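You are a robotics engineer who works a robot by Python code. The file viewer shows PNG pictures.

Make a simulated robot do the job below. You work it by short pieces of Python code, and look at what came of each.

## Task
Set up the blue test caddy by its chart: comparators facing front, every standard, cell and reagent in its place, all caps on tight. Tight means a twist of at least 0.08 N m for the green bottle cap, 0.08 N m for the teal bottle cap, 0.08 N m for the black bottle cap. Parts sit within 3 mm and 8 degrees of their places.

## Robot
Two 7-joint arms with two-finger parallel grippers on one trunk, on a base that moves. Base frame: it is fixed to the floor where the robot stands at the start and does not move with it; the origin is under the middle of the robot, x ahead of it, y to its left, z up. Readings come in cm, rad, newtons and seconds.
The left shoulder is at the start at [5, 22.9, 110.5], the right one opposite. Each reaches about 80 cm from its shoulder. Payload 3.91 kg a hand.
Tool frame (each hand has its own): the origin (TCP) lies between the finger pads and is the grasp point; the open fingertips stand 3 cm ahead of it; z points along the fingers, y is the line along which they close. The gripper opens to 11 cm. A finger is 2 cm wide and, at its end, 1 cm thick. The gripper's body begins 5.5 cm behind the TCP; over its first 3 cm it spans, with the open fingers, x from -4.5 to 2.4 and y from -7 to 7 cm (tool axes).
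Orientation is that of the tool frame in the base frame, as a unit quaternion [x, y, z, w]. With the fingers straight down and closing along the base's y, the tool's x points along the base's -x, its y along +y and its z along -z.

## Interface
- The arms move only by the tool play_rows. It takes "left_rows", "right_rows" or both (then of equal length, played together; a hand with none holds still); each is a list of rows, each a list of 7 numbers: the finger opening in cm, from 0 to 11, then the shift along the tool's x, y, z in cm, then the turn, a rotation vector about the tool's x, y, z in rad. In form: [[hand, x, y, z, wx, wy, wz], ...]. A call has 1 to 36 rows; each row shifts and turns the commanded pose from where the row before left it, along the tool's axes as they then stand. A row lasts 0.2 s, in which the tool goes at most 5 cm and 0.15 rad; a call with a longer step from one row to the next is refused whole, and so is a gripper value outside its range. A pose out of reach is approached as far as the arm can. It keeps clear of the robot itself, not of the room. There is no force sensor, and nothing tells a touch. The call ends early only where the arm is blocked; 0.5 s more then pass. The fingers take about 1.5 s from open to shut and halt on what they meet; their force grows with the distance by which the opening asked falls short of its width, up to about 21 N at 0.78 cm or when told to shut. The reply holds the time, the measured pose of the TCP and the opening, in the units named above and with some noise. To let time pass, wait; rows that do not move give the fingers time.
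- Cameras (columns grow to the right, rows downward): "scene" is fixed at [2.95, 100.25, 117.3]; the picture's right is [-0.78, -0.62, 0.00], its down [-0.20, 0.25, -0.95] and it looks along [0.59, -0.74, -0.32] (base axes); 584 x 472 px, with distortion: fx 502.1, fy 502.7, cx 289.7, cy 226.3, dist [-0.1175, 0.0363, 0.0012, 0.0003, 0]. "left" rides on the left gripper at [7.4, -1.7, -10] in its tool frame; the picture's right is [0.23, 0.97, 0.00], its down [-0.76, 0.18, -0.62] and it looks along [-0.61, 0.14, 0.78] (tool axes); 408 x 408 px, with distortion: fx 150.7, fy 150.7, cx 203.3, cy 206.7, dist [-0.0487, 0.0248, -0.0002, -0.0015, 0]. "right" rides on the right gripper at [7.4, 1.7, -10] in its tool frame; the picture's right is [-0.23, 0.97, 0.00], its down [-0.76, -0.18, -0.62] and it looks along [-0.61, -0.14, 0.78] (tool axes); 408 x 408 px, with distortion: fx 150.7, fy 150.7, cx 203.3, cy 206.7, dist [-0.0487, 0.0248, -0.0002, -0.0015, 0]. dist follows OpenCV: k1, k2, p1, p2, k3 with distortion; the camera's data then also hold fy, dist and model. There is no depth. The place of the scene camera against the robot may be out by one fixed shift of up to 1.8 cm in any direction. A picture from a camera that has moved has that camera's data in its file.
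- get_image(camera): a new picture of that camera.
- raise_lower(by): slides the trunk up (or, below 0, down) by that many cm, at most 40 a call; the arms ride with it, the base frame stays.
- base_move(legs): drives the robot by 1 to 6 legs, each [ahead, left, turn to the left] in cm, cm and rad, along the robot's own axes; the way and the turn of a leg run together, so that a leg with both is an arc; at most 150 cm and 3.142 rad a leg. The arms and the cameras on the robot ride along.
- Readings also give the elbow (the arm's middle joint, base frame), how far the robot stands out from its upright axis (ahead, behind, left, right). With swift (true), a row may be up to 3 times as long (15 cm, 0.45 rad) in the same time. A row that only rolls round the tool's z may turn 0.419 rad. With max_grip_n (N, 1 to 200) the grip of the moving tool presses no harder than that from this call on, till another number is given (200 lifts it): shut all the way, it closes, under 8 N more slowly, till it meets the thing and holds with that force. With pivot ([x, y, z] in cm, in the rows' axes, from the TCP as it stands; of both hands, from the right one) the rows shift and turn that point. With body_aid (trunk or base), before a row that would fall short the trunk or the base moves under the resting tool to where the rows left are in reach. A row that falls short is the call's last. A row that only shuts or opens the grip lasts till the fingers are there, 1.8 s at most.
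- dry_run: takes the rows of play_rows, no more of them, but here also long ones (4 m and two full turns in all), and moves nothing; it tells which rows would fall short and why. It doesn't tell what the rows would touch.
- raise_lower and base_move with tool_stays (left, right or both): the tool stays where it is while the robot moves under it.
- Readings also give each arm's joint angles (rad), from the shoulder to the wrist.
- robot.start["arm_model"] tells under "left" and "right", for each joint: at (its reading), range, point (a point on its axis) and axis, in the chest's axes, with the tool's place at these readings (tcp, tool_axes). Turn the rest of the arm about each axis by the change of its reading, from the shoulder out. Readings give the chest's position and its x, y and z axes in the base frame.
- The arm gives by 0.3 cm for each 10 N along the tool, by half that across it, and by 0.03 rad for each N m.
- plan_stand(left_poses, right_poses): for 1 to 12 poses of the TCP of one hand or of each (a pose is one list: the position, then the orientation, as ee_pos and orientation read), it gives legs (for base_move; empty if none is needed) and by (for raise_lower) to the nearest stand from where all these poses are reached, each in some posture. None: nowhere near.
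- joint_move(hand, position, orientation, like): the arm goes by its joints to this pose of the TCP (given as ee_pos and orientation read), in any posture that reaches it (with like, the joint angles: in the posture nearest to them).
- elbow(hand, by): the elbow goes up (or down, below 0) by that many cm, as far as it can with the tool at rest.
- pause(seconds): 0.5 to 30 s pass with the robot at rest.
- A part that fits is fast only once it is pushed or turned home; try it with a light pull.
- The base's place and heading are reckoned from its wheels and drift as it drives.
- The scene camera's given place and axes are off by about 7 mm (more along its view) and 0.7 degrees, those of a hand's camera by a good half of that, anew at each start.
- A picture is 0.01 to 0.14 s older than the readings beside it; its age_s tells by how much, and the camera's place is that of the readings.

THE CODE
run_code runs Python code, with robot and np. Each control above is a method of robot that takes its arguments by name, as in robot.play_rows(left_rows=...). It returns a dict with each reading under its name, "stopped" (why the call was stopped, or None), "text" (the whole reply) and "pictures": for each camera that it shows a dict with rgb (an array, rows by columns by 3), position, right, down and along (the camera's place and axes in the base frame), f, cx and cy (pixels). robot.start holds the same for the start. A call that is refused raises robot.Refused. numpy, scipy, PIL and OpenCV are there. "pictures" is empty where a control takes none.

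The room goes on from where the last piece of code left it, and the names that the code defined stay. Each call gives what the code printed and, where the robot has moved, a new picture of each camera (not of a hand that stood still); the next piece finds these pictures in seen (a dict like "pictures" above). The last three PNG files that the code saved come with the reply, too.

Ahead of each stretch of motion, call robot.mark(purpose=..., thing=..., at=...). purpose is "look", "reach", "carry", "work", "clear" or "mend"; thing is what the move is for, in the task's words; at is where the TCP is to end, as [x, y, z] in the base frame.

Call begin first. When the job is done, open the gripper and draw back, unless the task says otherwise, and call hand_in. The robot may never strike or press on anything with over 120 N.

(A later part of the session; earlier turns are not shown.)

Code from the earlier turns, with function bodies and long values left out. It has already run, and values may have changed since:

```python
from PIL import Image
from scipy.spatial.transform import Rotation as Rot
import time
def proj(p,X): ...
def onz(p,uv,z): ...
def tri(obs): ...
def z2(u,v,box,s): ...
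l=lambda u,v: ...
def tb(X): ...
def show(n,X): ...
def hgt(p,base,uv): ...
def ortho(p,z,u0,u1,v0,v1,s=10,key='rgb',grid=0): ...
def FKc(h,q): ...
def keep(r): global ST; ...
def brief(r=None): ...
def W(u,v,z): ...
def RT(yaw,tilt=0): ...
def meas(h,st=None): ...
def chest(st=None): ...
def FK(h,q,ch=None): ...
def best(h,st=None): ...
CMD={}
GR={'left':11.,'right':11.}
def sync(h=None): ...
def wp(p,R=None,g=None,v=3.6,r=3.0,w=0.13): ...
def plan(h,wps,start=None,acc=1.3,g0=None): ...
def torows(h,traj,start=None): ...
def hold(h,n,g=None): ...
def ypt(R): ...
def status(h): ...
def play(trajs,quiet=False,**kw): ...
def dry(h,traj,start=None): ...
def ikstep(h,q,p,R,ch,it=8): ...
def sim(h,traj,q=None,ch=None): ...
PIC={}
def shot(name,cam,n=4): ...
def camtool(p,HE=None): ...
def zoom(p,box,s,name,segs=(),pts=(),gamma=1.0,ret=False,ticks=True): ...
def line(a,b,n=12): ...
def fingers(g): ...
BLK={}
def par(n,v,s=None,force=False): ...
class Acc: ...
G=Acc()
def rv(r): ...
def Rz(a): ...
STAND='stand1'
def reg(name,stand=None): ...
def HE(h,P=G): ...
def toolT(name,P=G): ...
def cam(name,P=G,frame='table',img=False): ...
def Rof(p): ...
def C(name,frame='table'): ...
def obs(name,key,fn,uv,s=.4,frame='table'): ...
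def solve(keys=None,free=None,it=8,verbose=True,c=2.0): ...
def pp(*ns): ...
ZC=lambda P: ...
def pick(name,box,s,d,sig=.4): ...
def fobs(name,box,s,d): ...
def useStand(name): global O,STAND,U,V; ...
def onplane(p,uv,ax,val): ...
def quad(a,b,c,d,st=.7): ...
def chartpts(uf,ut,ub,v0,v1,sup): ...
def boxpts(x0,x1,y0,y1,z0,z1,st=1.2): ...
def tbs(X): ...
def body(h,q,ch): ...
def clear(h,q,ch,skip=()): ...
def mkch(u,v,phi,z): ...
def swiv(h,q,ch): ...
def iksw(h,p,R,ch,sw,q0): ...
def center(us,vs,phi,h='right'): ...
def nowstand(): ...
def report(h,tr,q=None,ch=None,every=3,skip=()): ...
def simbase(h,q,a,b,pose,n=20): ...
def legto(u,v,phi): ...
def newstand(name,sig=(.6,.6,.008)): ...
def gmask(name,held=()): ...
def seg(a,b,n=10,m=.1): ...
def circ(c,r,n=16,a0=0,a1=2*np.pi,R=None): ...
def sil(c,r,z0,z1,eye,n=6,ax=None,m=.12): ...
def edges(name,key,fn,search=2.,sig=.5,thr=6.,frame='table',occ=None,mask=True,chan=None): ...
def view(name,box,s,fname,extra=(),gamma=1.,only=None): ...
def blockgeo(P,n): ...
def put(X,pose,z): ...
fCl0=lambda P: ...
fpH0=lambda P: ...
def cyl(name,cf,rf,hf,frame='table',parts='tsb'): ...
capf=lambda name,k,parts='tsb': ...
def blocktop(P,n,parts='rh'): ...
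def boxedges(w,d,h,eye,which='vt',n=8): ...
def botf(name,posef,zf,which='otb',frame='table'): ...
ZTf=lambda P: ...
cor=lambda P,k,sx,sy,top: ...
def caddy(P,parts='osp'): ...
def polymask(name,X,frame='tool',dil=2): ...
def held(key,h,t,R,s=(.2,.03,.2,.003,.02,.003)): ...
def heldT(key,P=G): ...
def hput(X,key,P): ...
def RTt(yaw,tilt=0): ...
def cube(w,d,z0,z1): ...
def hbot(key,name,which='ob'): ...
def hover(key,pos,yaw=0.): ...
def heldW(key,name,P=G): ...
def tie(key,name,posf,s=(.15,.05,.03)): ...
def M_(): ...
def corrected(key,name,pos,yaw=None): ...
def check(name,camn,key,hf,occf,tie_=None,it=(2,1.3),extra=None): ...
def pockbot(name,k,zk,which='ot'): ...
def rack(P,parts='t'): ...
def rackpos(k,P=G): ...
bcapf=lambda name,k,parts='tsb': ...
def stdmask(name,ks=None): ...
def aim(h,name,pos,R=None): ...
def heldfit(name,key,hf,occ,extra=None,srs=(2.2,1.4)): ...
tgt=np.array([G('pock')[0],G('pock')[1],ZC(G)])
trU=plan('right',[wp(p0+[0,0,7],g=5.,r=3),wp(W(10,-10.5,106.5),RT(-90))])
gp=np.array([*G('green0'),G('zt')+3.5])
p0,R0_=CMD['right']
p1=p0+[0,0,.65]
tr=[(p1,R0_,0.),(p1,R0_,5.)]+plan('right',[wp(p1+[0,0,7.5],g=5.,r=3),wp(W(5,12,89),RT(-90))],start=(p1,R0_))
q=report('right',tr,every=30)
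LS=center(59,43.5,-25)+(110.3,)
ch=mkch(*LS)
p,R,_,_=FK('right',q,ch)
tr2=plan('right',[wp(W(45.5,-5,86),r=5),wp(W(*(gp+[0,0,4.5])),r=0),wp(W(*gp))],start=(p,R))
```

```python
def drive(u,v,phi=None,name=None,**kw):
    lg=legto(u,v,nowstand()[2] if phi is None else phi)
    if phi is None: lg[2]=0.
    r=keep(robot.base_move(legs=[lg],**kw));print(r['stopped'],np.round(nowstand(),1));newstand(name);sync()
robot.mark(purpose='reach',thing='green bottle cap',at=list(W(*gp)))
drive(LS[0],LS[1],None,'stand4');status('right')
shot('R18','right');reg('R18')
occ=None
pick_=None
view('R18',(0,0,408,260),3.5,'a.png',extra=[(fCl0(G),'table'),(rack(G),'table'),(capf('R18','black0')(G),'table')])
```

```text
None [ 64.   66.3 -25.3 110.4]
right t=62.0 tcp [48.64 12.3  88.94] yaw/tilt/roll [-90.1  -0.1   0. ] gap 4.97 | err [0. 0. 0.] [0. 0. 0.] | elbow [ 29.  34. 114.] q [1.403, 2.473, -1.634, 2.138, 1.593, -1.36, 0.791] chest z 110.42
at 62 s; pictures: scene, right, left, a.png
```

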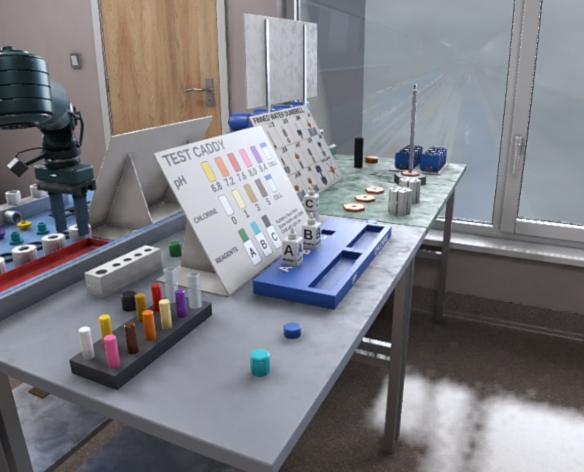

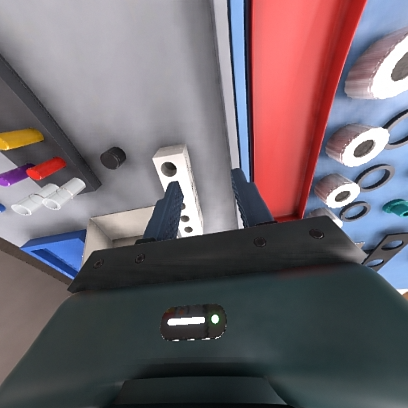

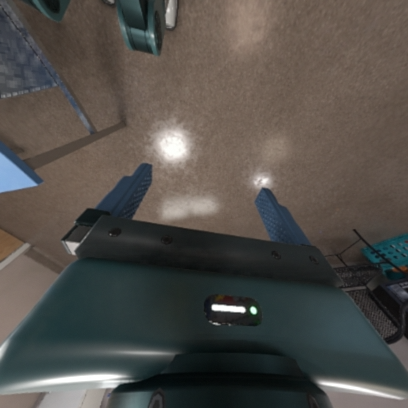

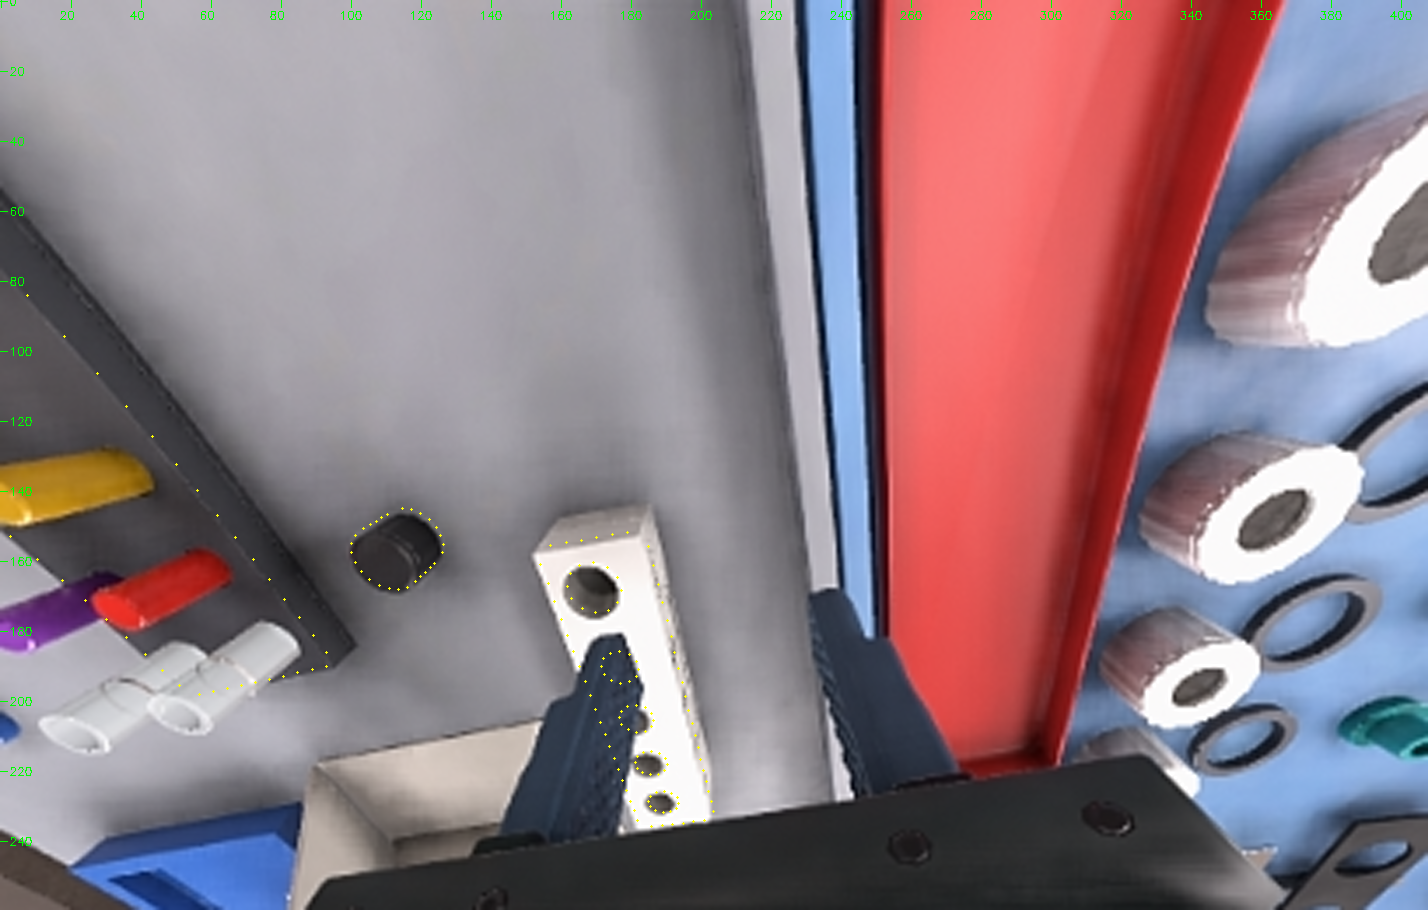

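```python
def local(name,free=(),stand=True,it=4):
    ks=[k for k in BLK if k.split(':')[0] in PIC and PIC[k.split(':')[0]].get('stand')==STAND and PIC[k.split(':')[0]]['cam']!='scene']+['drift:'+STAND]
    fr=['n_'+k.split(':')[0] for k in ks]+list(free)+([STAND] if stand else [])
    ks=ks+[k for k in BLK if k.startswith('tie:') and k[4:] in free]
    solve(ks,free=fr,it=it,verbose=False);useStand(STAND)
fCl0h=lambda P:put(blocktop(P,4,'h'),P('Cl0'),P('zt'))
for sr in (3,1.5):
    edges('R18','Cl0',fCl0h,sr,thr=20);edges('R18','rack',lambda P:rack(P,'tB'),sr,occ=stdmask('R18'),thr=4);edges('R18','black0',capf('R18','black0','sb'),sr,sig=.6)
    local('R18')
t=time.time();solve(it=3);print(time.time()-t);useStand(STAND);pp('stand4','n_R18','zt','he_right','green0','black0')
gp=np.array([*G('green0'),G('zt')+3.5])
tr=plan('right',[wp(W(45.5,-5,86),RT(-90),r=5),wp(W(*(gp+[0,0,4.0])),v=2.5)])
report('right',tr,every=30)
play({'right':tr})
shot('R19','right');reg('R19')
for sr in (3,1.5):
    edges('R19','Cl0',fCl0,sr,thr=20);edges('R19','green0',capf('R19','green0','sb'),sr,sig=.5)
    local('R19')
view('R19',(100,20,300,240),6,'a.png')
```

```text
rms 0.68 worst [('L0:cFRt', 2.3), ('S0:cFLb', 2.0), ('R2:cBLb', 1.9), ('S0:sB0', 1.8), ('R13:rFLt', 1.8), ('R13:cFLb', 1.5), ('S0:cBLb', 1.4), ('R1:rBLt', 1.4)]
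6.120029449462891
stand4       [46.683 31.987  0.238] +- [0.099 0.114 0.002]
n_R18        [-0.     0.002  0.042  0.     0.     0.   ] +- [0.05  0.05  0.04  0.001 0.001 0.001]
zt           [74.051] +- [0.064]
he_right     [-0.098 -0.254 -0.021 -0.002  0.002 -0.004] +- [0.035 0.017 0.057 0.001 0.001 0.001]
green0       [ 42.644 -10.325] +- [0.064 0.061]
black0       [34.285 14.481] +- [0.06  0.048]
  10 [ 42.6 -10.3  81.6] [ 1.58  1.8  -2.02  0.84  1.87 -1.25  0.12] 0.0 (2.7, 'fore/chart') [ 41.  18. 110.]
  min clearance (2.7, 'fore/chart') max err 0.0
right t=64.5 tcp [ 42.8  -10.27  81.68] yaw/tilt/roll [-89.8  -0.    0.2] gap 4.97 | err [0.15 0.05 0.13] [ 1. -3.  3.] | elbow [ 41.  18. 110.] q [1.517, 1.799, -1.977, 0.843, 1.901, -1.243, 0.117] chest z 110.29
at 65 s; pictures: scene, right, a.png
```

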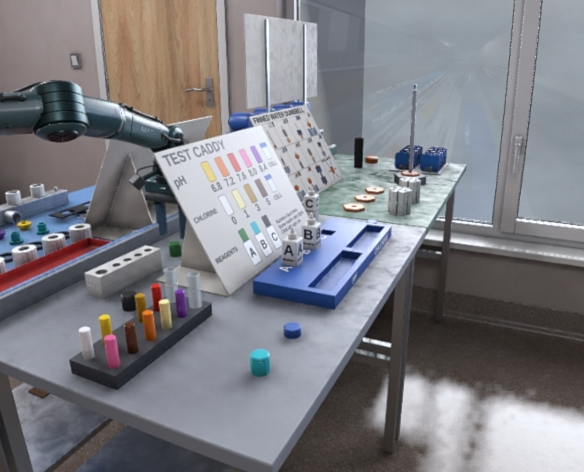

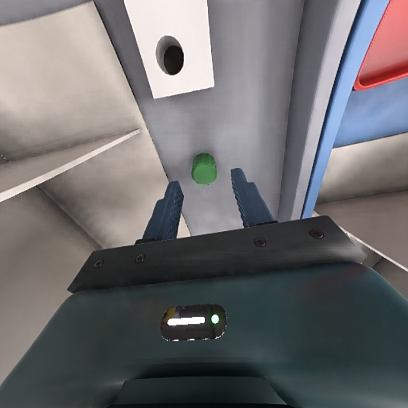

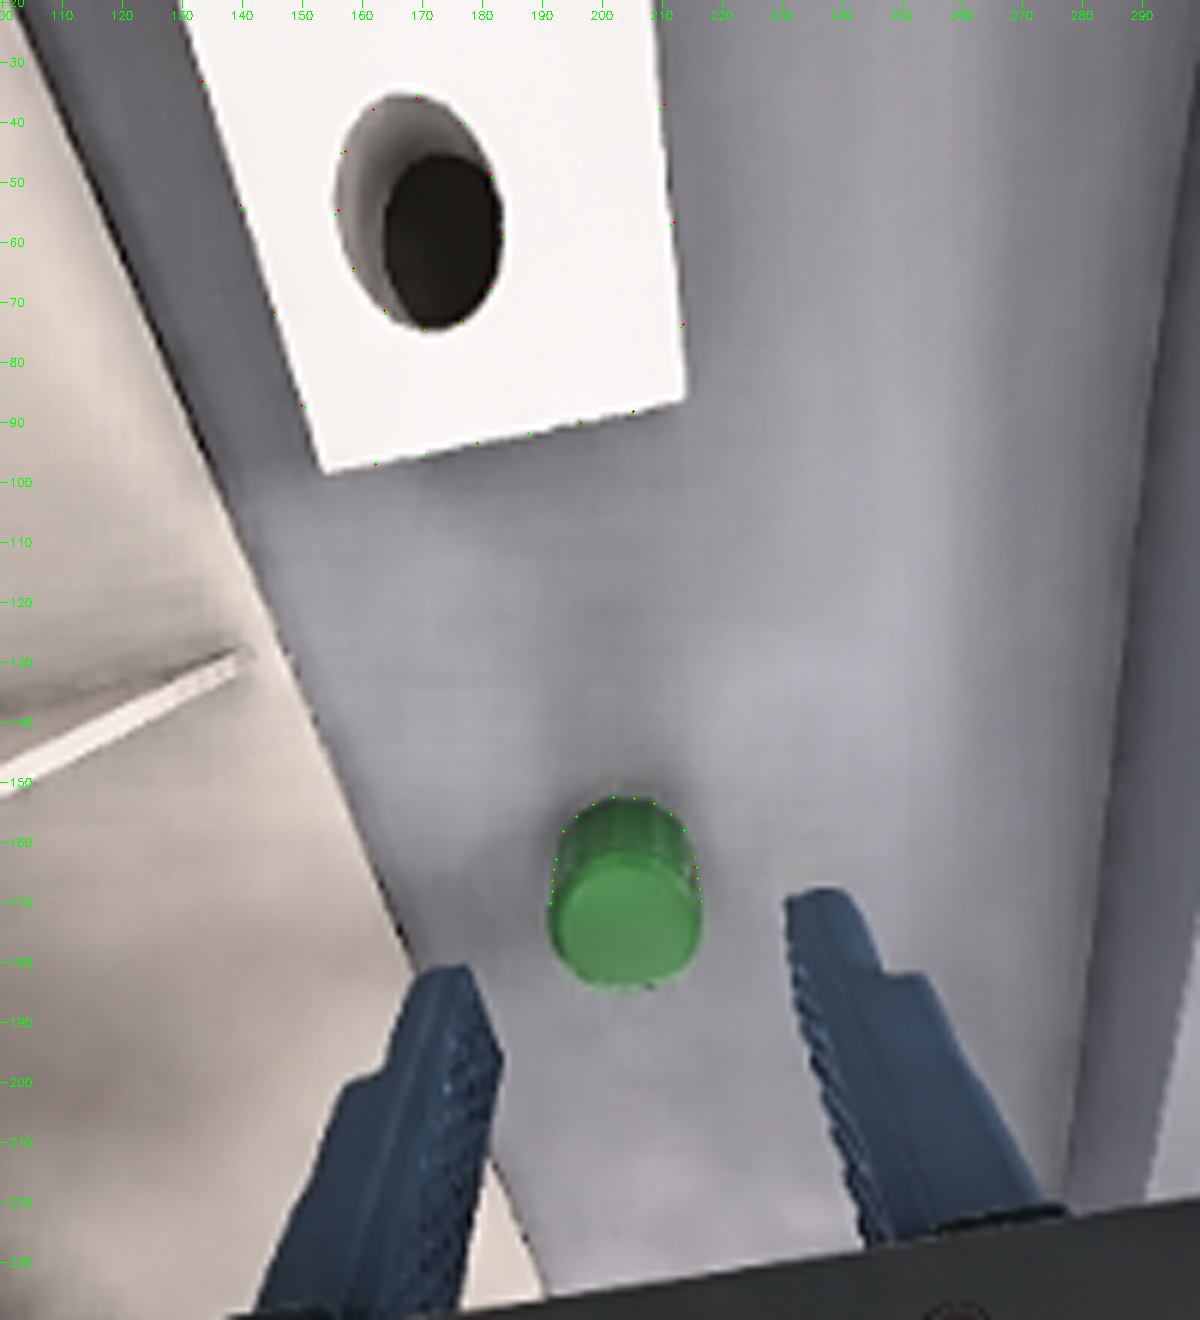

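```python
solve(it=3,verbose=False);useStand(STAND);pp('green0','n_R19','he_right','blk')
gp=np.array([*G('green0'),G('zt')+3.5]);p=aim('right','R19',gp);R=RT(-90)
tr=plan('right',[wp(p,R,v=1.8)])+[(p,R,5.),(p,R,0.)]
play({'right':tr},max_grip_n=10)
shot('R20','right');reg('R20')
def hcyl(rf,hf,parts='sb',z0=0.):
    def mk(key,name):
        def f(P):
            t,R=heldT(key,P);e=R.T@(cam(name,P,'tool')['position']-t);a=np.arctan2(e[1],e[0]);r=rf(P);h=hf(P);o=[]
            if 's' in parts: o.append(sil([0,0,0],r,z0,h,e,6))
            if 'b' in parts: o.append(circ([0,0,z0],r,10,a-1.,a+1.))
            if 't' in parts: o.append(circ([0,0,h],r,10,a+np.pi-1.,a+np.pi+1.))
            if 'n' in parts: o.append(circ([0,0,h],r,8,a-1.,a+1.))
            return hput(np.concatenate(o),key,P)
        return f
    return mk
par('captop',2.6)
hcap=hcyl(lambda P:P('cap')[0],lambda P:P('captop'),'bt')
held('hG','right',[0,0,3.5],RTt(-90).T,(.2,.03,.2,.003,.005,.001))
tie('hG','R20',lambda P:[*P('green0'),P('zt')],(.08,.05,.03))
for sr in (2.,1.3):
    edges('R20','Cl0',fCl0,sr*1.5,thr=20);edges('R20','hG',hcap('hG','R20'),sr,frame='tool',thr=6,mask=False)
    local('R20',['hG','captop'])
pp('hG','captop','n_R20')
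par('hdep',2.5)
for d in (2.,2.5,3.): pass
h4=put(np.array([G('hoff'),blockgeo(G,4)[3][0],G('blk')[1]]),G('Cl0'),G('zt'))
a=zoom(C('R19'),(140,20,220,100),8,None,segs=[circ(h4-[0,0,d],.85,30)[:,0] for d in (2.,2.5,3.)]);b=view('R20',(165,150,245,230),8,None)
Image.fromarray(np.hstack([a,b])).save('a.png')
```

```text
green0       [ 42.618 -10.301] +- [0.061 0.057]
n_R19        [-0.004 -0.053  0.013  0.     0.    -0.   ] +- [0.04  0.041 0.039 0.001 0.001 0.001]
he_right     [-0.1   -0.254 -0.03  -0.002  0.002 -0.004] +- [0.034 0.017 0.057 0.001 0.001 0.001]
blk          [4.435 4.454 0.851 1.124 3.003 3.905 1.909 2.026] +- [0.015 0.032 0.005 0.015 0.011 0.034 0.013 0.037]
right t=67.5 tcp [ 42.64 -10.36  77.59] yaw/tilt/roll [-89.9  -0.    0.1] gap 2.69 | err [ 0.17 -0.06  0.16] [ 1. -2.  3.] | elbow [ 43.  17. 109.] q [1.548, 1.719, -2.251, 0.768, 2.122, -1.107, 0.045] chest z 110.29
hG           [ 0.019 -0.001  3.545  0.     0.    -0.   ] +- [0.022 0.018 0.036 0.003 0.005 0.001]
captop       [2.631] +- [0.042]
n_R20        [-0.052  0.018  0.024  0.    -0.     0.   ] +- [0.031 0.03  0.023 0.001 0.001 0.001]
at 68 s; pictures: scene, right, a.png
```

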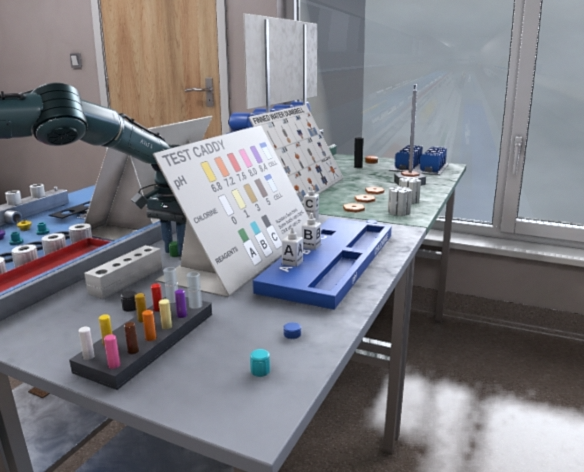

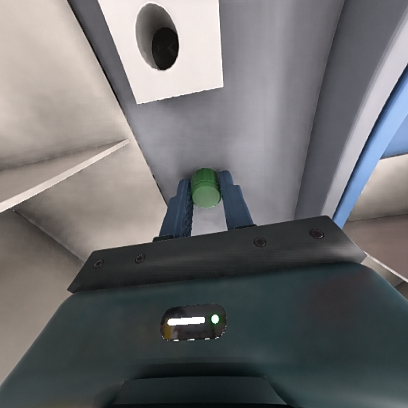

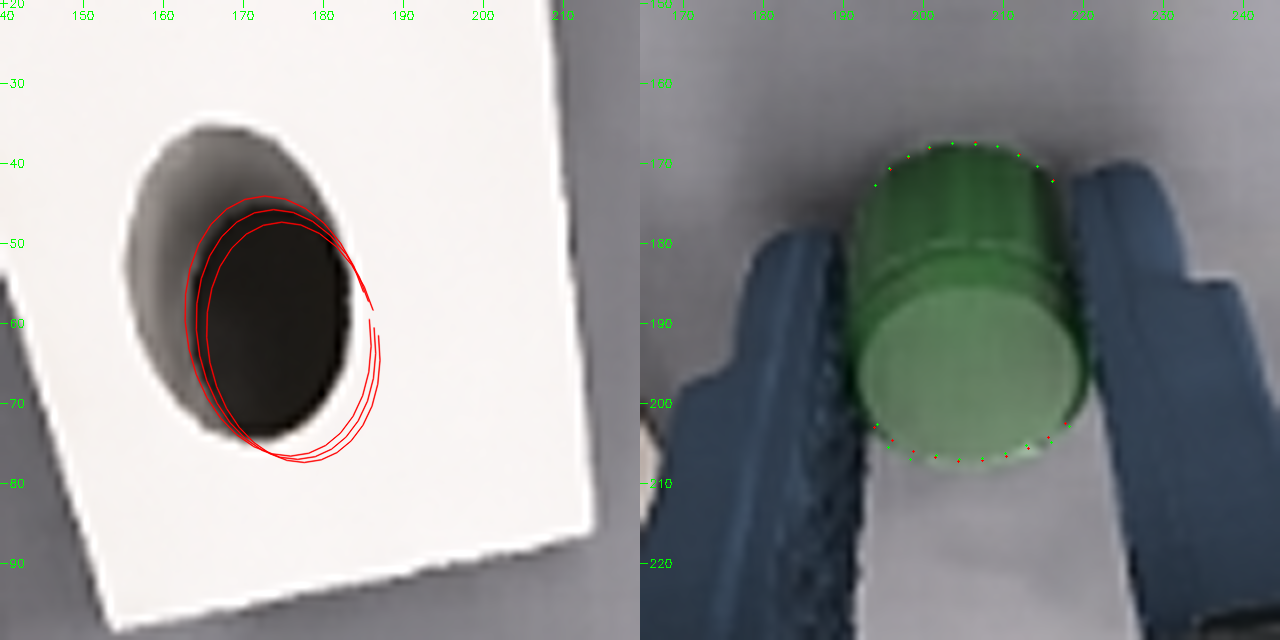

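```python
robot.mark(purpose='carry',thing='green bottle cap',at=list(W(13.2,-11,86)))
p,R=CMD['right']
tr=plan('right',[wp(p+[0,0,5.5],v=2.5,r=2.5),wp(W(46,-3,87),r=5),wp(W(51,12,90),RT(-85))])
report('right',tr,every=30)
play({'right':tr})
CS=center(17,43.5,-25)
drive(CS[0],CS[1],None,'stand5');status('right')
shot('R21','right');reg('R21')
view('R21',(0,0,408,260),3.5,'a.png',extra=[(caddy(G),'table'),(rack(G),'table'),(capf('R21','teal0')(G),'table'),(bcapf('R21','blue10')(G),'table')])
```

```text
11 [51. 12. 90.] [ 1.36  2.42 -1.57  2.14  1.63 -1.37  0.77] 0.0 (9.8, 'grip/chart') [ 30.  33. 115.]
  min clearance (2.4, 'fore/chart') max err 0.0
right t=70.3 tcp [51.15 11.95 90.03] yaw/tilt/roll [-84.9   0.1  -0.2] gap 2.69 | err [ 0.15 -0.05  0.03] [-2.  3.  2.] | elbow [ 30.  33. 114.] q [1.408, 2.41, -1.595, 2.147, 1.597, -1.395, 0.778] chest z 110.73
None [ 22.4  66.2 -24.9 110.8]
right t=73.0 tcp [ 9.72 11.57 90.04] yaw/tilt/roll [-84.7   0.1  -0. ] gap 2.69 | err [0. 0. 0.] [0. 0. 0.] | elbow [-12.  32. 114.] q [1.41, 2.41, -1.597, 2.145, 1.599, -1.393, 0.775] chest z 110.78
at 73 s; pictures: scene, right, left, a.png
```

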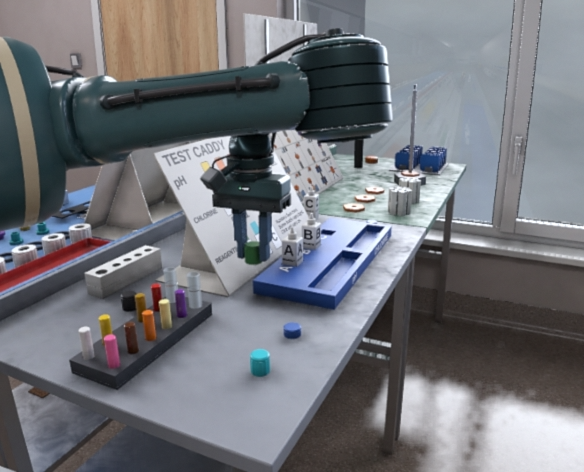

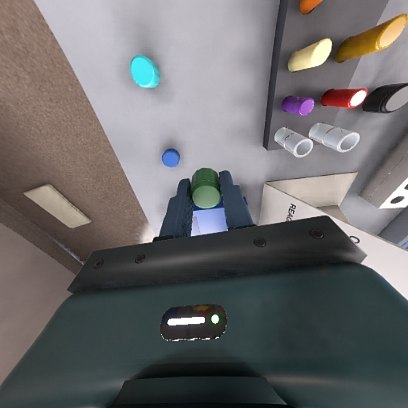

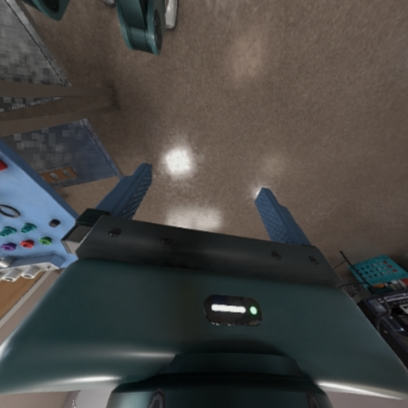

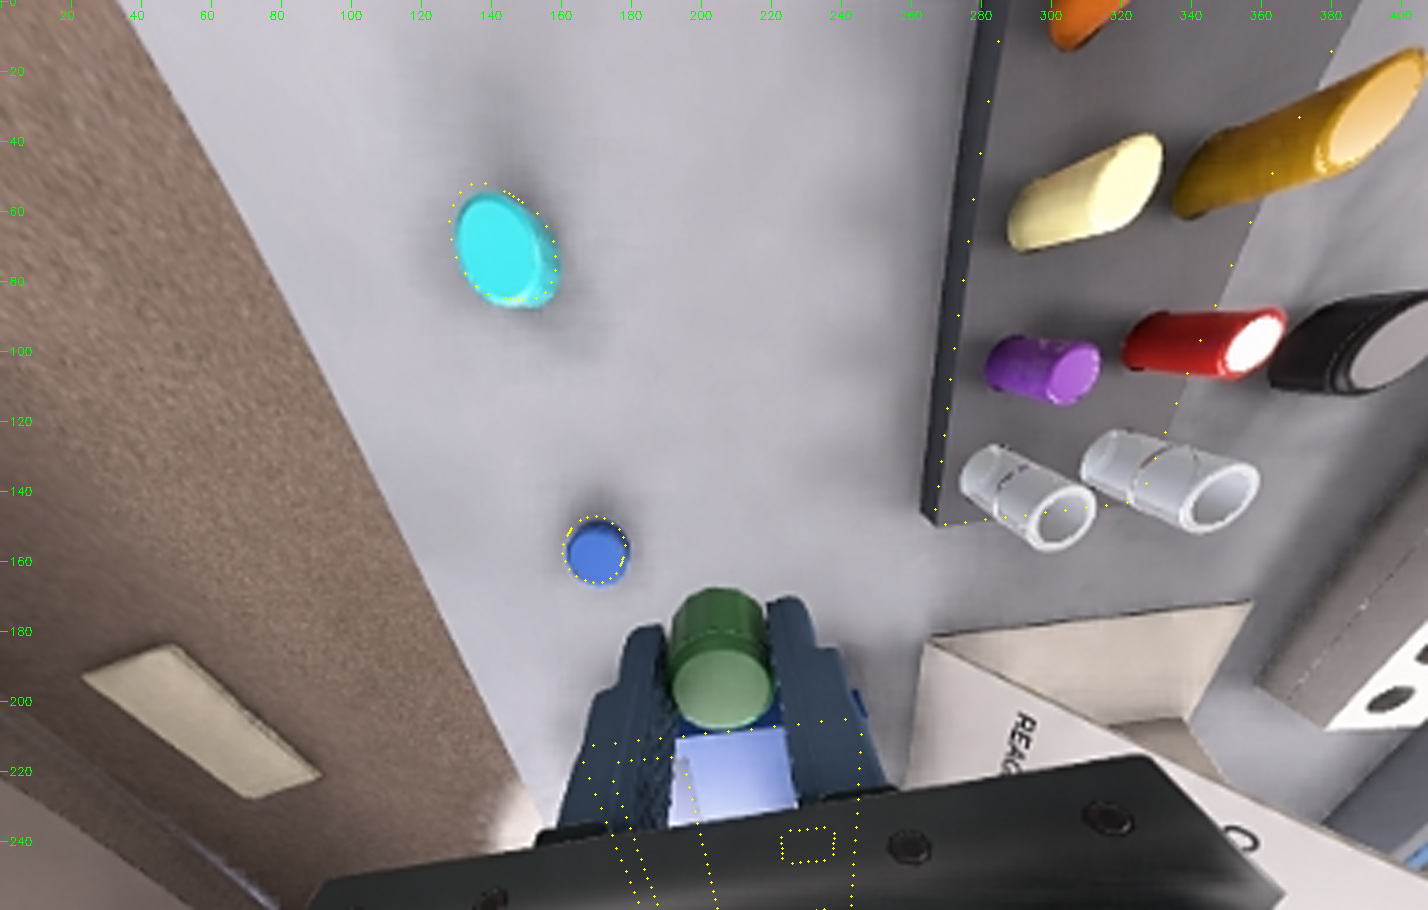

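```python
for sr in (3.5,2,1.4):
    edges('R21','rack',lambda P:rack(P,'tF'),sr,occ=stdmask('R21'),thr=4)
    edges('R21','teal0',capf('R21','teal0','tb'),sr,sig=.7);edges('R21','blue10',bcapf('R21','blue10','tb'),sr,sig=.5)
    local('R21')
edges('R21','hG',hcap('hG','R21'),1.3,frame='tool',thr=6,mask=False)
solve(it=3);useStand(STAND);pp('stand5','n_R21','hG','rack')
par('A1',[13.15,-10.92,0.],[.08,.08,.03]);par('zfl',75.25,.05)
def capat(key,pos,psi):
    "tool pose with the held thing's axis upright over pos (its base there), tool at yaw psi"
    t,Rh=heldT(key);Rt=RTt(psi);ax=Rt@Rh[:,2]
    D=Rot.align_vectors([[0,0,1.]],[ax])[0].as_matrix();Rt=D@Rt
    return W(*(np.array(pos)-Rt@t)),M_()@Rt
p,R=capat('hG',[13.15,-10.92,86.3],100)
tr=plan('right',[wp((CMD['right'][0]+p)/2+[0,0,.6],RT(8),w=.148,r=3),wp(p,R,w=.148)],acc=2.);report('right',tr,every=6)
print(dry('right',tr))
```

```text
rms 0.68 worst [('L0:cFRt', 2.3), ('S0:cFLb', 2.0), ('R2:cBLb', 1.9), ('S0:sB0', 1.8), ('R13:rFLt', 1.8), ('R13:cFLb', 1.5), ('S0:cBLb', 1.4), ('R2:cFLb', 1.3)]
stand5       [46.967 31.881  0.241] +- [0.073 0.071 0.002]
n_R21        [-0.     0.001  0.015 -0.    -0.    -0.   ] +- [0.05  0.05  0.033 0.001 0.001 0.001]
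hG           [ 0.023  0.     3.54   0.     0.    -0.   ] +- [0.04  0.017 0.07  0.003 0.005 0.001]
rack         [19.279 28.242 10.172 34.137  2.308] +- [0.039 0.049 0.041 0.044 0.014]
  5 [10.4  6.6 90.3] [ 1.42  2.27 -1.57  1.95  1.62 -1.43 -0.01] 0.0 (13.6, 'grip/chart') [-10.  28. 114.]
  11 [11.4  0.5 90.5] [ 1.44  2.1  -1.56  1.69  1.62 -1.46 -0.98] 0.0 (14.0, 'grip/chart') [ -7.  24. 113.]
  17 [12.3 -5.7 90.2] [ 1.45  1.91 -1.56  1.39  1.63 -1.48 -1.97] 0.0 (10.4, 'grip/chart') [ -3.  20. 112.]
  23 [ 13.1 -10.9  89.8] [ 1.46  1.73 -1.57  1.06  1.63 -1.49 -2.85] 0.0 (10.4, 'grip/chart') [  2.  17. 111.]
  min clearance (10.3, 'grip/chart') max err 0.0
every row is in reach
at 73 s; pictures: scene
```

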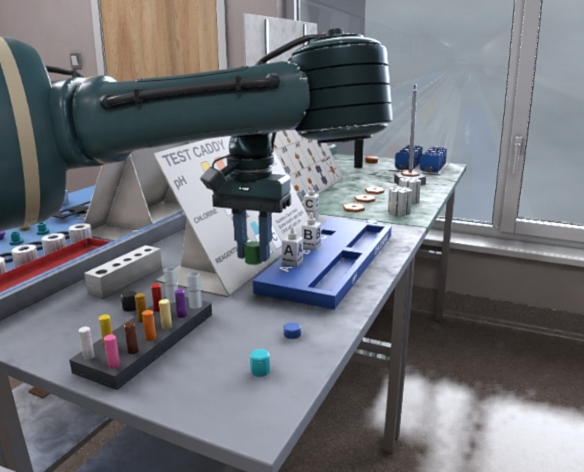

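```python
play({'right':tr})
shot('R22','right');reg('R22');shot('S6','scene');reg('S6','stand0')
def botmask(name,ks):
    m=0
    for k in ks:
        X=np.r_[put(cube(3.45,3.45,1.7,7),G(k),G('zfl')),put(cube(2.8,2.8,7,9.9),G(k),G('zfl'))];c=cam(name);cc=(X-c['position'])@c['R']
        X=X[np.hypot(cc[:,0],cc[:,1])<2.3*cc[:,2]]
        if len(X)>2: m=m|polymask(name,X,'table',2)
    return m
def cylpts(r,z0,z1): return np.r_[circ([0,0,z0],r,12)[:,0],circ([0,0,z1],r,12)[:,0]]
occ=botmask('R22',['A1','B1'])|polymask('R22',hput(cylpts(1.4,0,2.8),'hG',G))
for sr in (2.5,1.4):
    edges('R22','cad',caddy,sr,occ=occ);local('R22')
b,Rb=heldW('hG','R22');print(b,np.degrees(Rb[:2,2]),G('n_R22'))
view('R22',(100,20,310,240),6,'a.png',extra=[(botf('R22',lambda P:P('A1'),lambda P:P('zfl'),'otT')(G),'table'),(botf('R22',lambda P:P('B1'),lambda P:P('zfl'),'otT')(G),'table')])
zoom(PIC['S6'],(255,180,335,280),10,'b.png')
```

```text
right t=78.3 tcp [ 13.01 -10.99  89.81] yaw/tilt/roll [100.    0.1   0.1] gap 2.69 | err [-0.14 -0.09 -0.03] [0. 2. 0.] | elbow [  2.  17. 111.] q [1.393, 1.73, -1.508, 1.061, 1.651, -1.487, -2.854] chest z 110.52
[ 12.86 -11.13  86.2 ] [ 0.08 -0.01] [-0.01 -0.04 -0.07 -0.   -0.   -0.  ]
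at 78 s; pictures: scene, right, a.png, b.png
```

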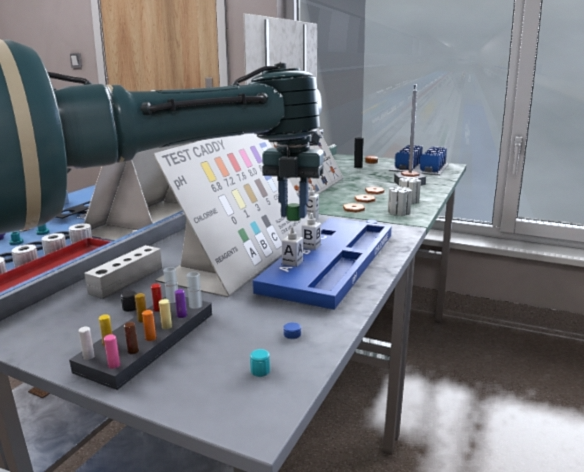

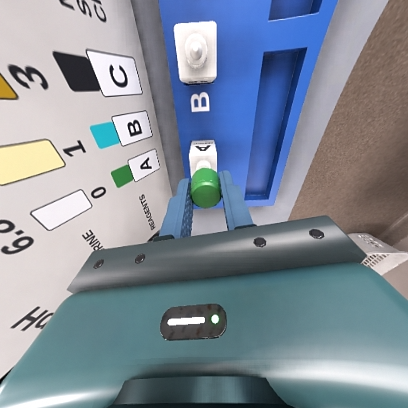

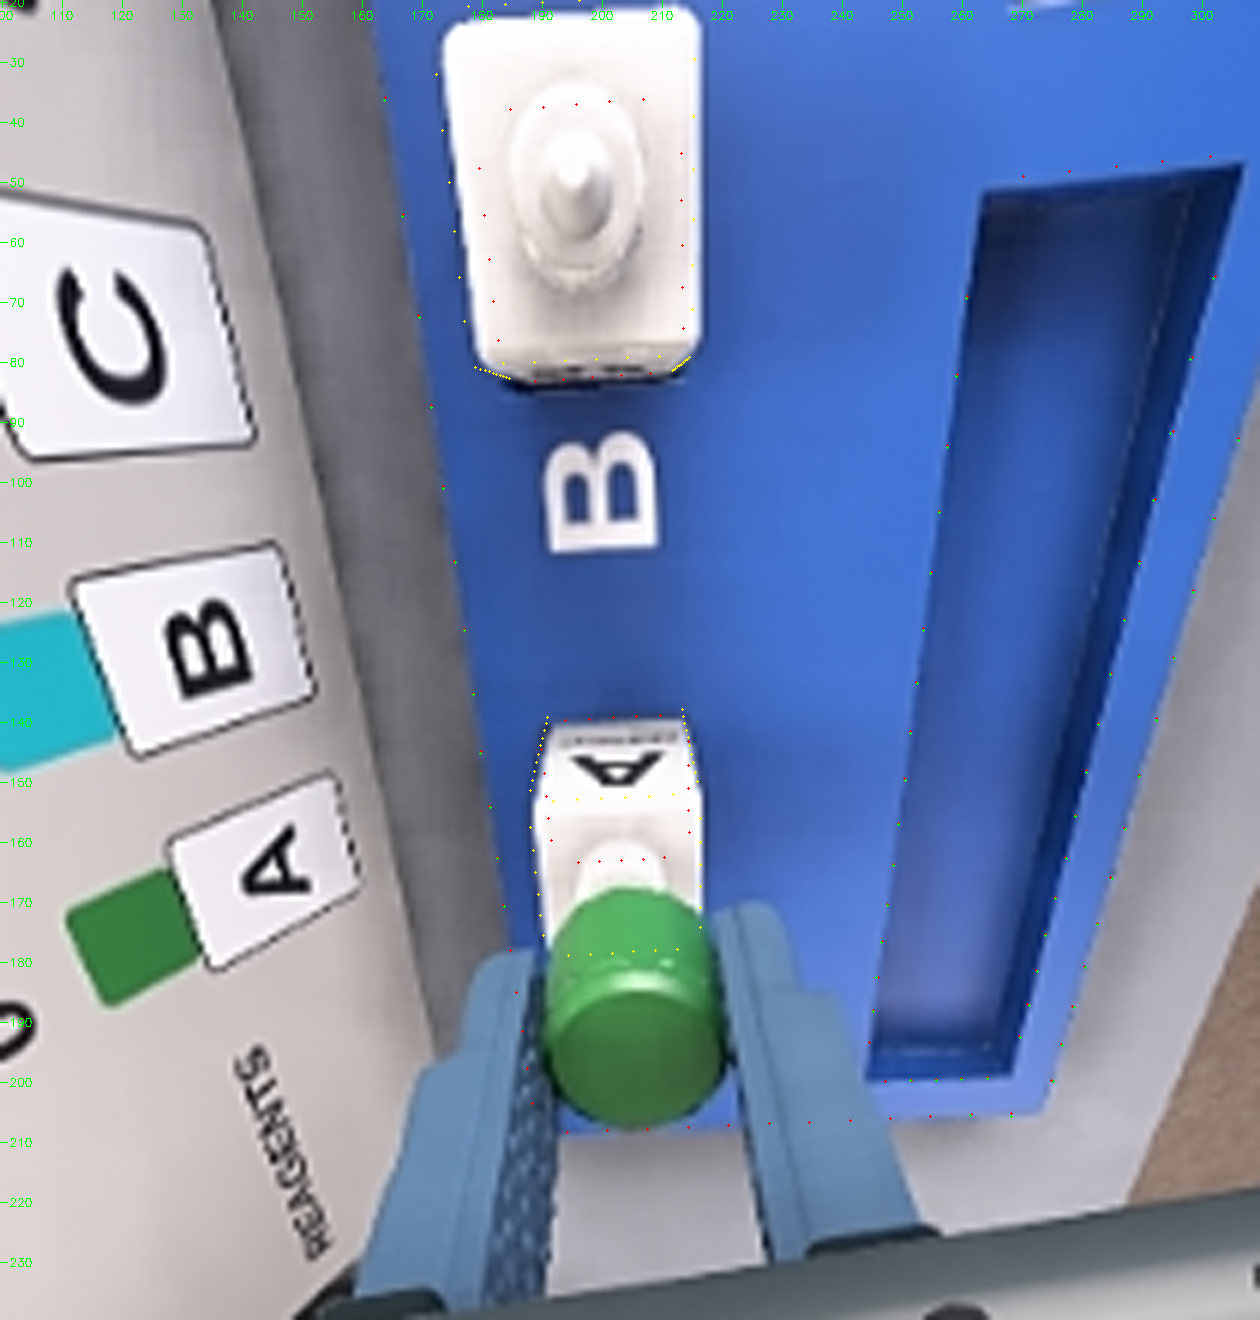

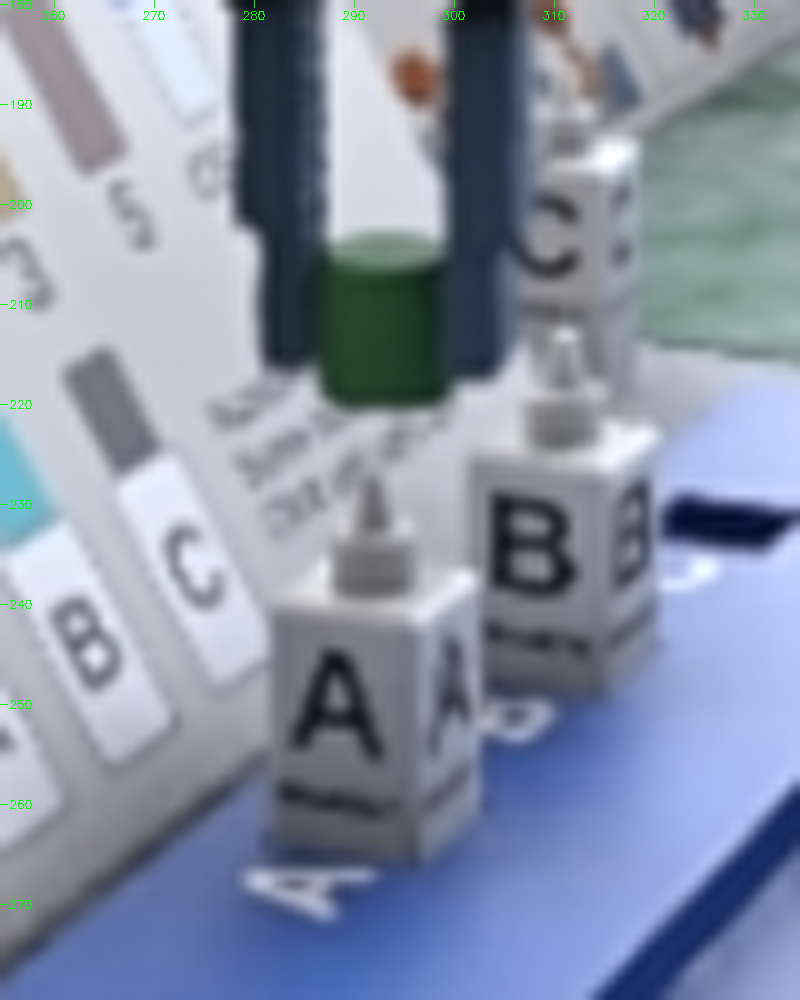

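```python
for sr in (4,2,1.4):
    edges('R22','cad',caddy,sr,occ=occ)
    edges('R22','hG',hcap('hG','R22'),1.3,frame='tool',thr=6,mask=False)
    solve(it=3,verbose=sr<1.5)
useStand(STAND);pp('he_right','stand5','n_R21','n_R22','zt','cad','slot','pock','hG')
b,Rb=heldW('hG','R22');print(b,np.degrees(Rb[:2,2]))
view('R22',(150,0,340,220),6,'a.png',extra=[(botf('R22',lambda P:P('A1'),lambda P:P('zfl'),'otT')(G),'table'),(botf('R22',lambda P:P('B1'),lambda P:P('zfl'),'otT')(G),'table')])
```

```text
rms 0.68 worst [('L0:cFRt', 2.4), ('S0:cFLb', 2.0), ('R2:cBLb', 1.9), ('S0:sB0', 1.8), ('R13:rFLt', 1.8), ('R13:cFLb', 1.5), ('S0:cBLb', 1.4), ('R2:cFLb', 1.4)]
he_right     [-0.065 -0.253 -0.073 -0.001  0.002 -0.004] +- [0.028 0.016 0.051 0.001 0.001 0.001]
stand5       [47.028 31.973  0.245] +- [0.044 0.046 0.001]
n_R21        [ 0.012  0.045  0.004 -0.    -0.     0.001] +- [0.042 0.045 0.033 0.001 0.001 0.001]
n_R22        [-0.011 -0.045 -0.046 -0.001 -0.    -0.001] +- [0.043 0.045 0.032 0.001 0.001 0.001]
zt           [74.095] +- [0.058]
cad          [16.44  41.856  2.847] +- [0.024 0.09  0.026]
slot         [  1.387   5.974  -1.498 -21.467 -23.471 -40.351] +- [0.01  0.012 0.011 0.035 0.037 0.097]
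pock         [ 13.176 -10.938 -20.969 -30.957   3.58 ] +- [0.021 0.024 0.037 0.061 0.011]
hG           [ 0.053 -0.003  3.513  0.     0.    -0.   ] +- [0.034 0.016 0.067 0.003 0.005 0.001]
[ 12.87 -11.22  86.25] [ 0.1  -0.02]
at 78 s; pictures: a.png
```

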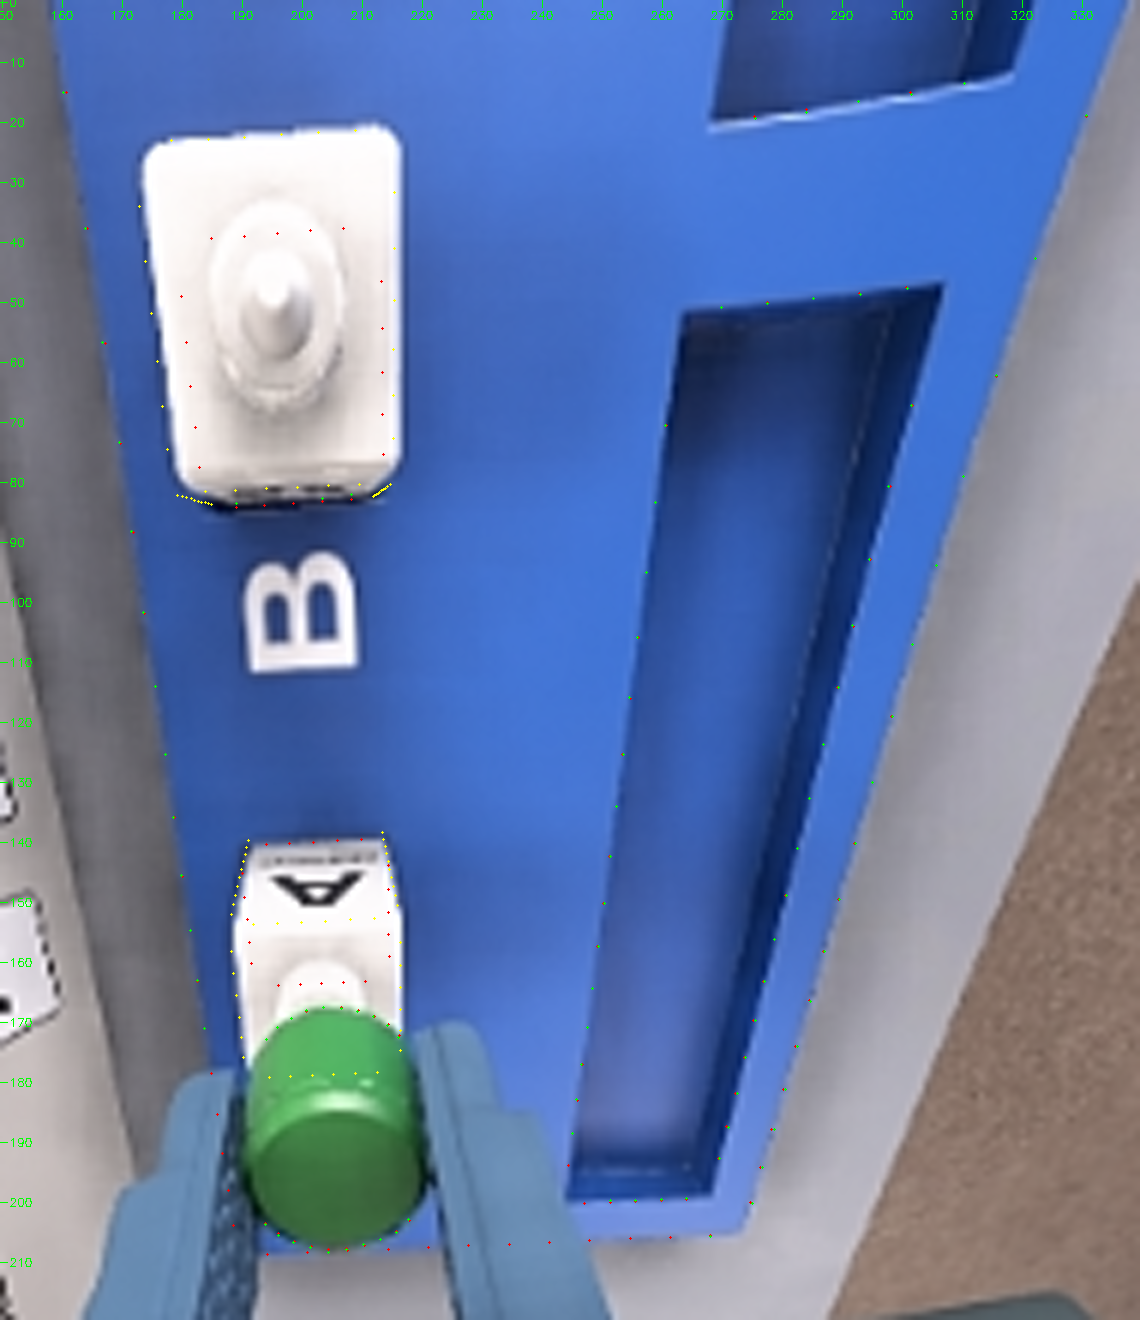

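```python
capocc=polymask('R22',hput(cylpts(1.4,0,2.8),'hG',G))
def topsq(k):
    def f(P):
        w=P('bot')[0]/2;h=P('bot')[1]-.12;c=np.array([[w,w],[-w,w],[-w,-w],[w,-w]])
        return put(np.concatenate([seg([*c[i],h],[*c[(i+1)%4],h],7,.15) for i in range(4)]),P(k),P('zfl'))
    return f
for sr in (1.8,1.2):
    edges('R22','A1',topsq('A1'),sr,occ=capocc,thr=15);edges('R22','B1t',topsq('B1'),sr,thr=15)
    solve([k for k in BLK if k in ('R22:A1','R22:B1t')],free=['A1','B1'],verbose=False)
pp('A1','B1','zfl','bot')
ZS=G('zfl')+G('bot')[1];print('shoulder',ZS)
AX=G('A1')[:2].copy()
p,R=corrected('hG','R22',[*AX,ZS+3.0])
tr=plan('right',[wp(p,R,v=1.,r=.3),wp(p-[0,0,2.6],v=.6)])
play({'right':tr})
shot('R23','right');reg('R23');shot('S7','scene');reg('S7','stand0')
def quick(name,occ,srs=(2.5,1.4)):
    for sr in srs:
        edges(name,'cad',caddy,sr,occ=occ);solve([k for k in BLK if k.startswith(name+':')],free=['n_'+name],it=4,verbose=False)
quick('R23',botmask('R23',['A1','B1']))
b,Rb=heldW('hG','R23');print(b,'above shoulder',b[2]-ZS)
a=view('R23',(165,140,245,230),9,None,extra=[(hcap('hG','R23')(G),'tool')]);b=zoom(PIC['S7'],(265,190,325,280),9,None);Image.fromarray(np.hstack([a,b])).save('a.png')
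```

```text
A1           [ 13.108 -10.92   -0.006] +- [0.021 0.08  0.022]
B1           [ 13.107 -20.967  -0.005] +- [0.011 0.008 0.008]
zfl          [75.25] +- [0.]
bot          [3.361 6.937 9.392 0.85  1.1  ] +- [ 0.012  0.026  0.094 50.    50.   ]
shoulder 82.18652365546455
right t=79.9 tcp [ 13.14 -10.81  86.35] yaw/tilt/roll [99.7  0.1  0.2] gap 2.69 | err [-0.11 -0.08  0.17] [-0.  2. -0.] | elbow [  2.  17. 111.] q [1.347, 1.717, -1.599, 1.068, 1.721, -1.37, -2.847] chest z 110.5
[ 13.08 -10.88  82.87] above shoulder 0.6881938097129137
at 80 s; pictures: scene, right, a.png
```

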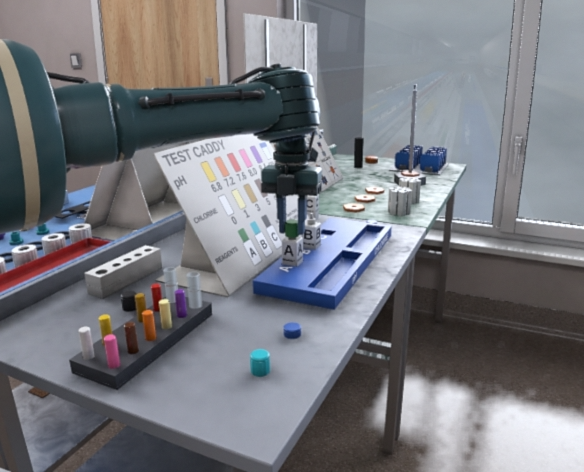

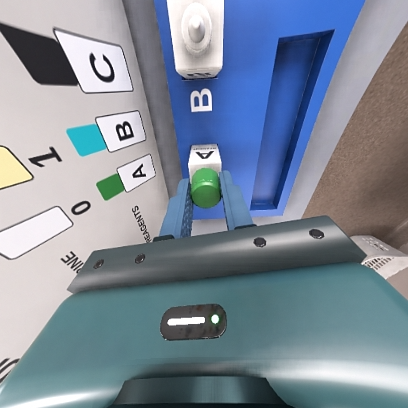

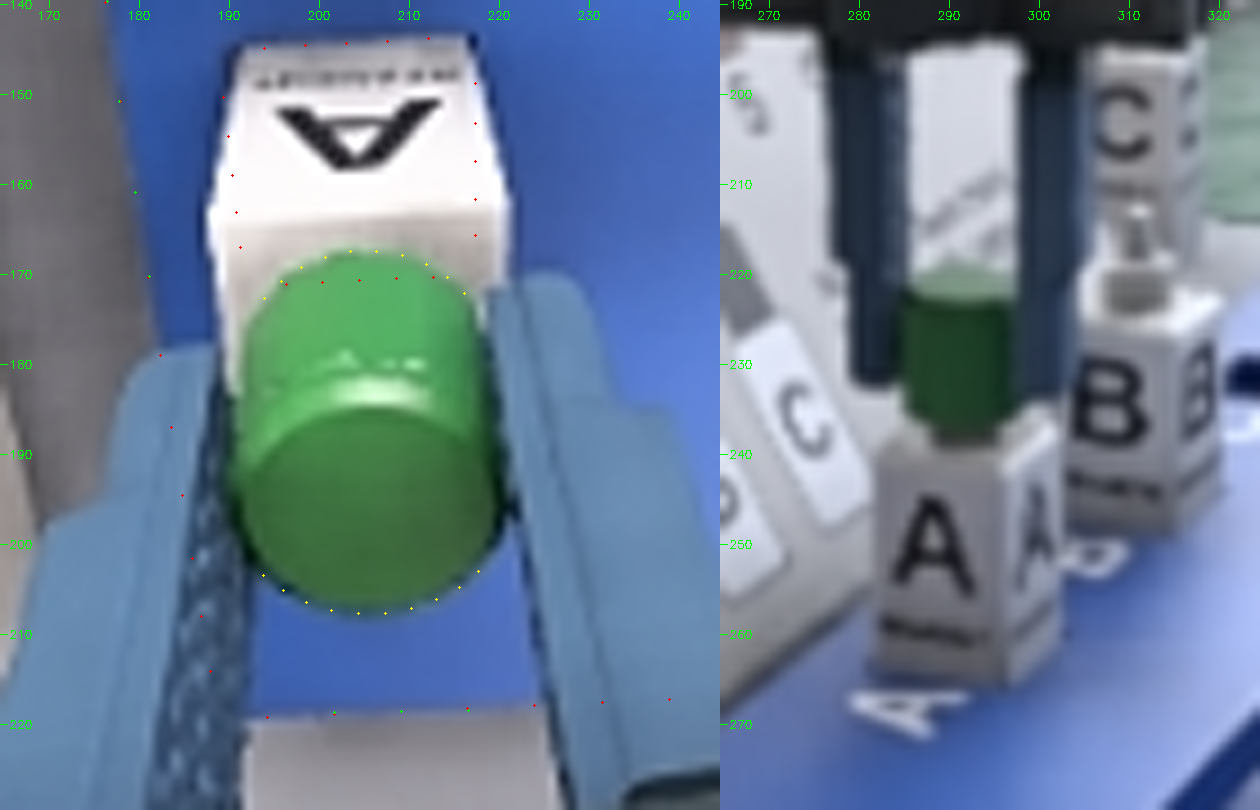

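```python
def roll(h,ang,step=.33,g=None):
    p,R=CMD[h];n=int(np.ceil(abs(ang)/step))+1
    w=np.ones(n);w[0]=w[-1]=.5;a=np.cumsum(w)/w.sum()*ang
    return [(p,R@rv([0,0,x]),GR[h] if g is None else g) for x in a]
robot.mark(purpose='work',thing='green bottle cap',at=list(CMD['right'][0]-[0,0,.4]))
print('tool z',CMD['right'][1][:,2])
play({'right':roll('right',np.pi)})
shot('R24','right');reg('R24');shot('S8','scene');reg('S8','stand0')
quick('R24',botmask('R24',['A1','B1']))
b,Rb=heldW('hG','R24');print(b,'above shoulder',b[2]-ZS)
a=view('R24',(165,140,245,230),9,None,extra=[(hcap('hG','R24')(G),'tool')]);b=zoom(PIC['S8'],(265,190,325,280),9,None);Image.fromarray(np.hstack([a,b])).save('a.png')
```

```text
tool z [-0.  0. -1.]
right t=82.6 tcp [ 13.18 -10.85  86.26] yaw/tilt/roll [-80.3   0.1  -0.2] gap 2.69 | err [-0.07 -0.12  0.09] [-3.  2.  0.] | elbow [  2.  16. 111.] q [1.333, 1.716, -1.599, 1.068, 1.726, -1.358, 0.295] chest z 110.75
[ 13.15 -10.81  82.71] above shoulder 0.5228846910194989
at 83 s; pictures: scene, right, a.png
```

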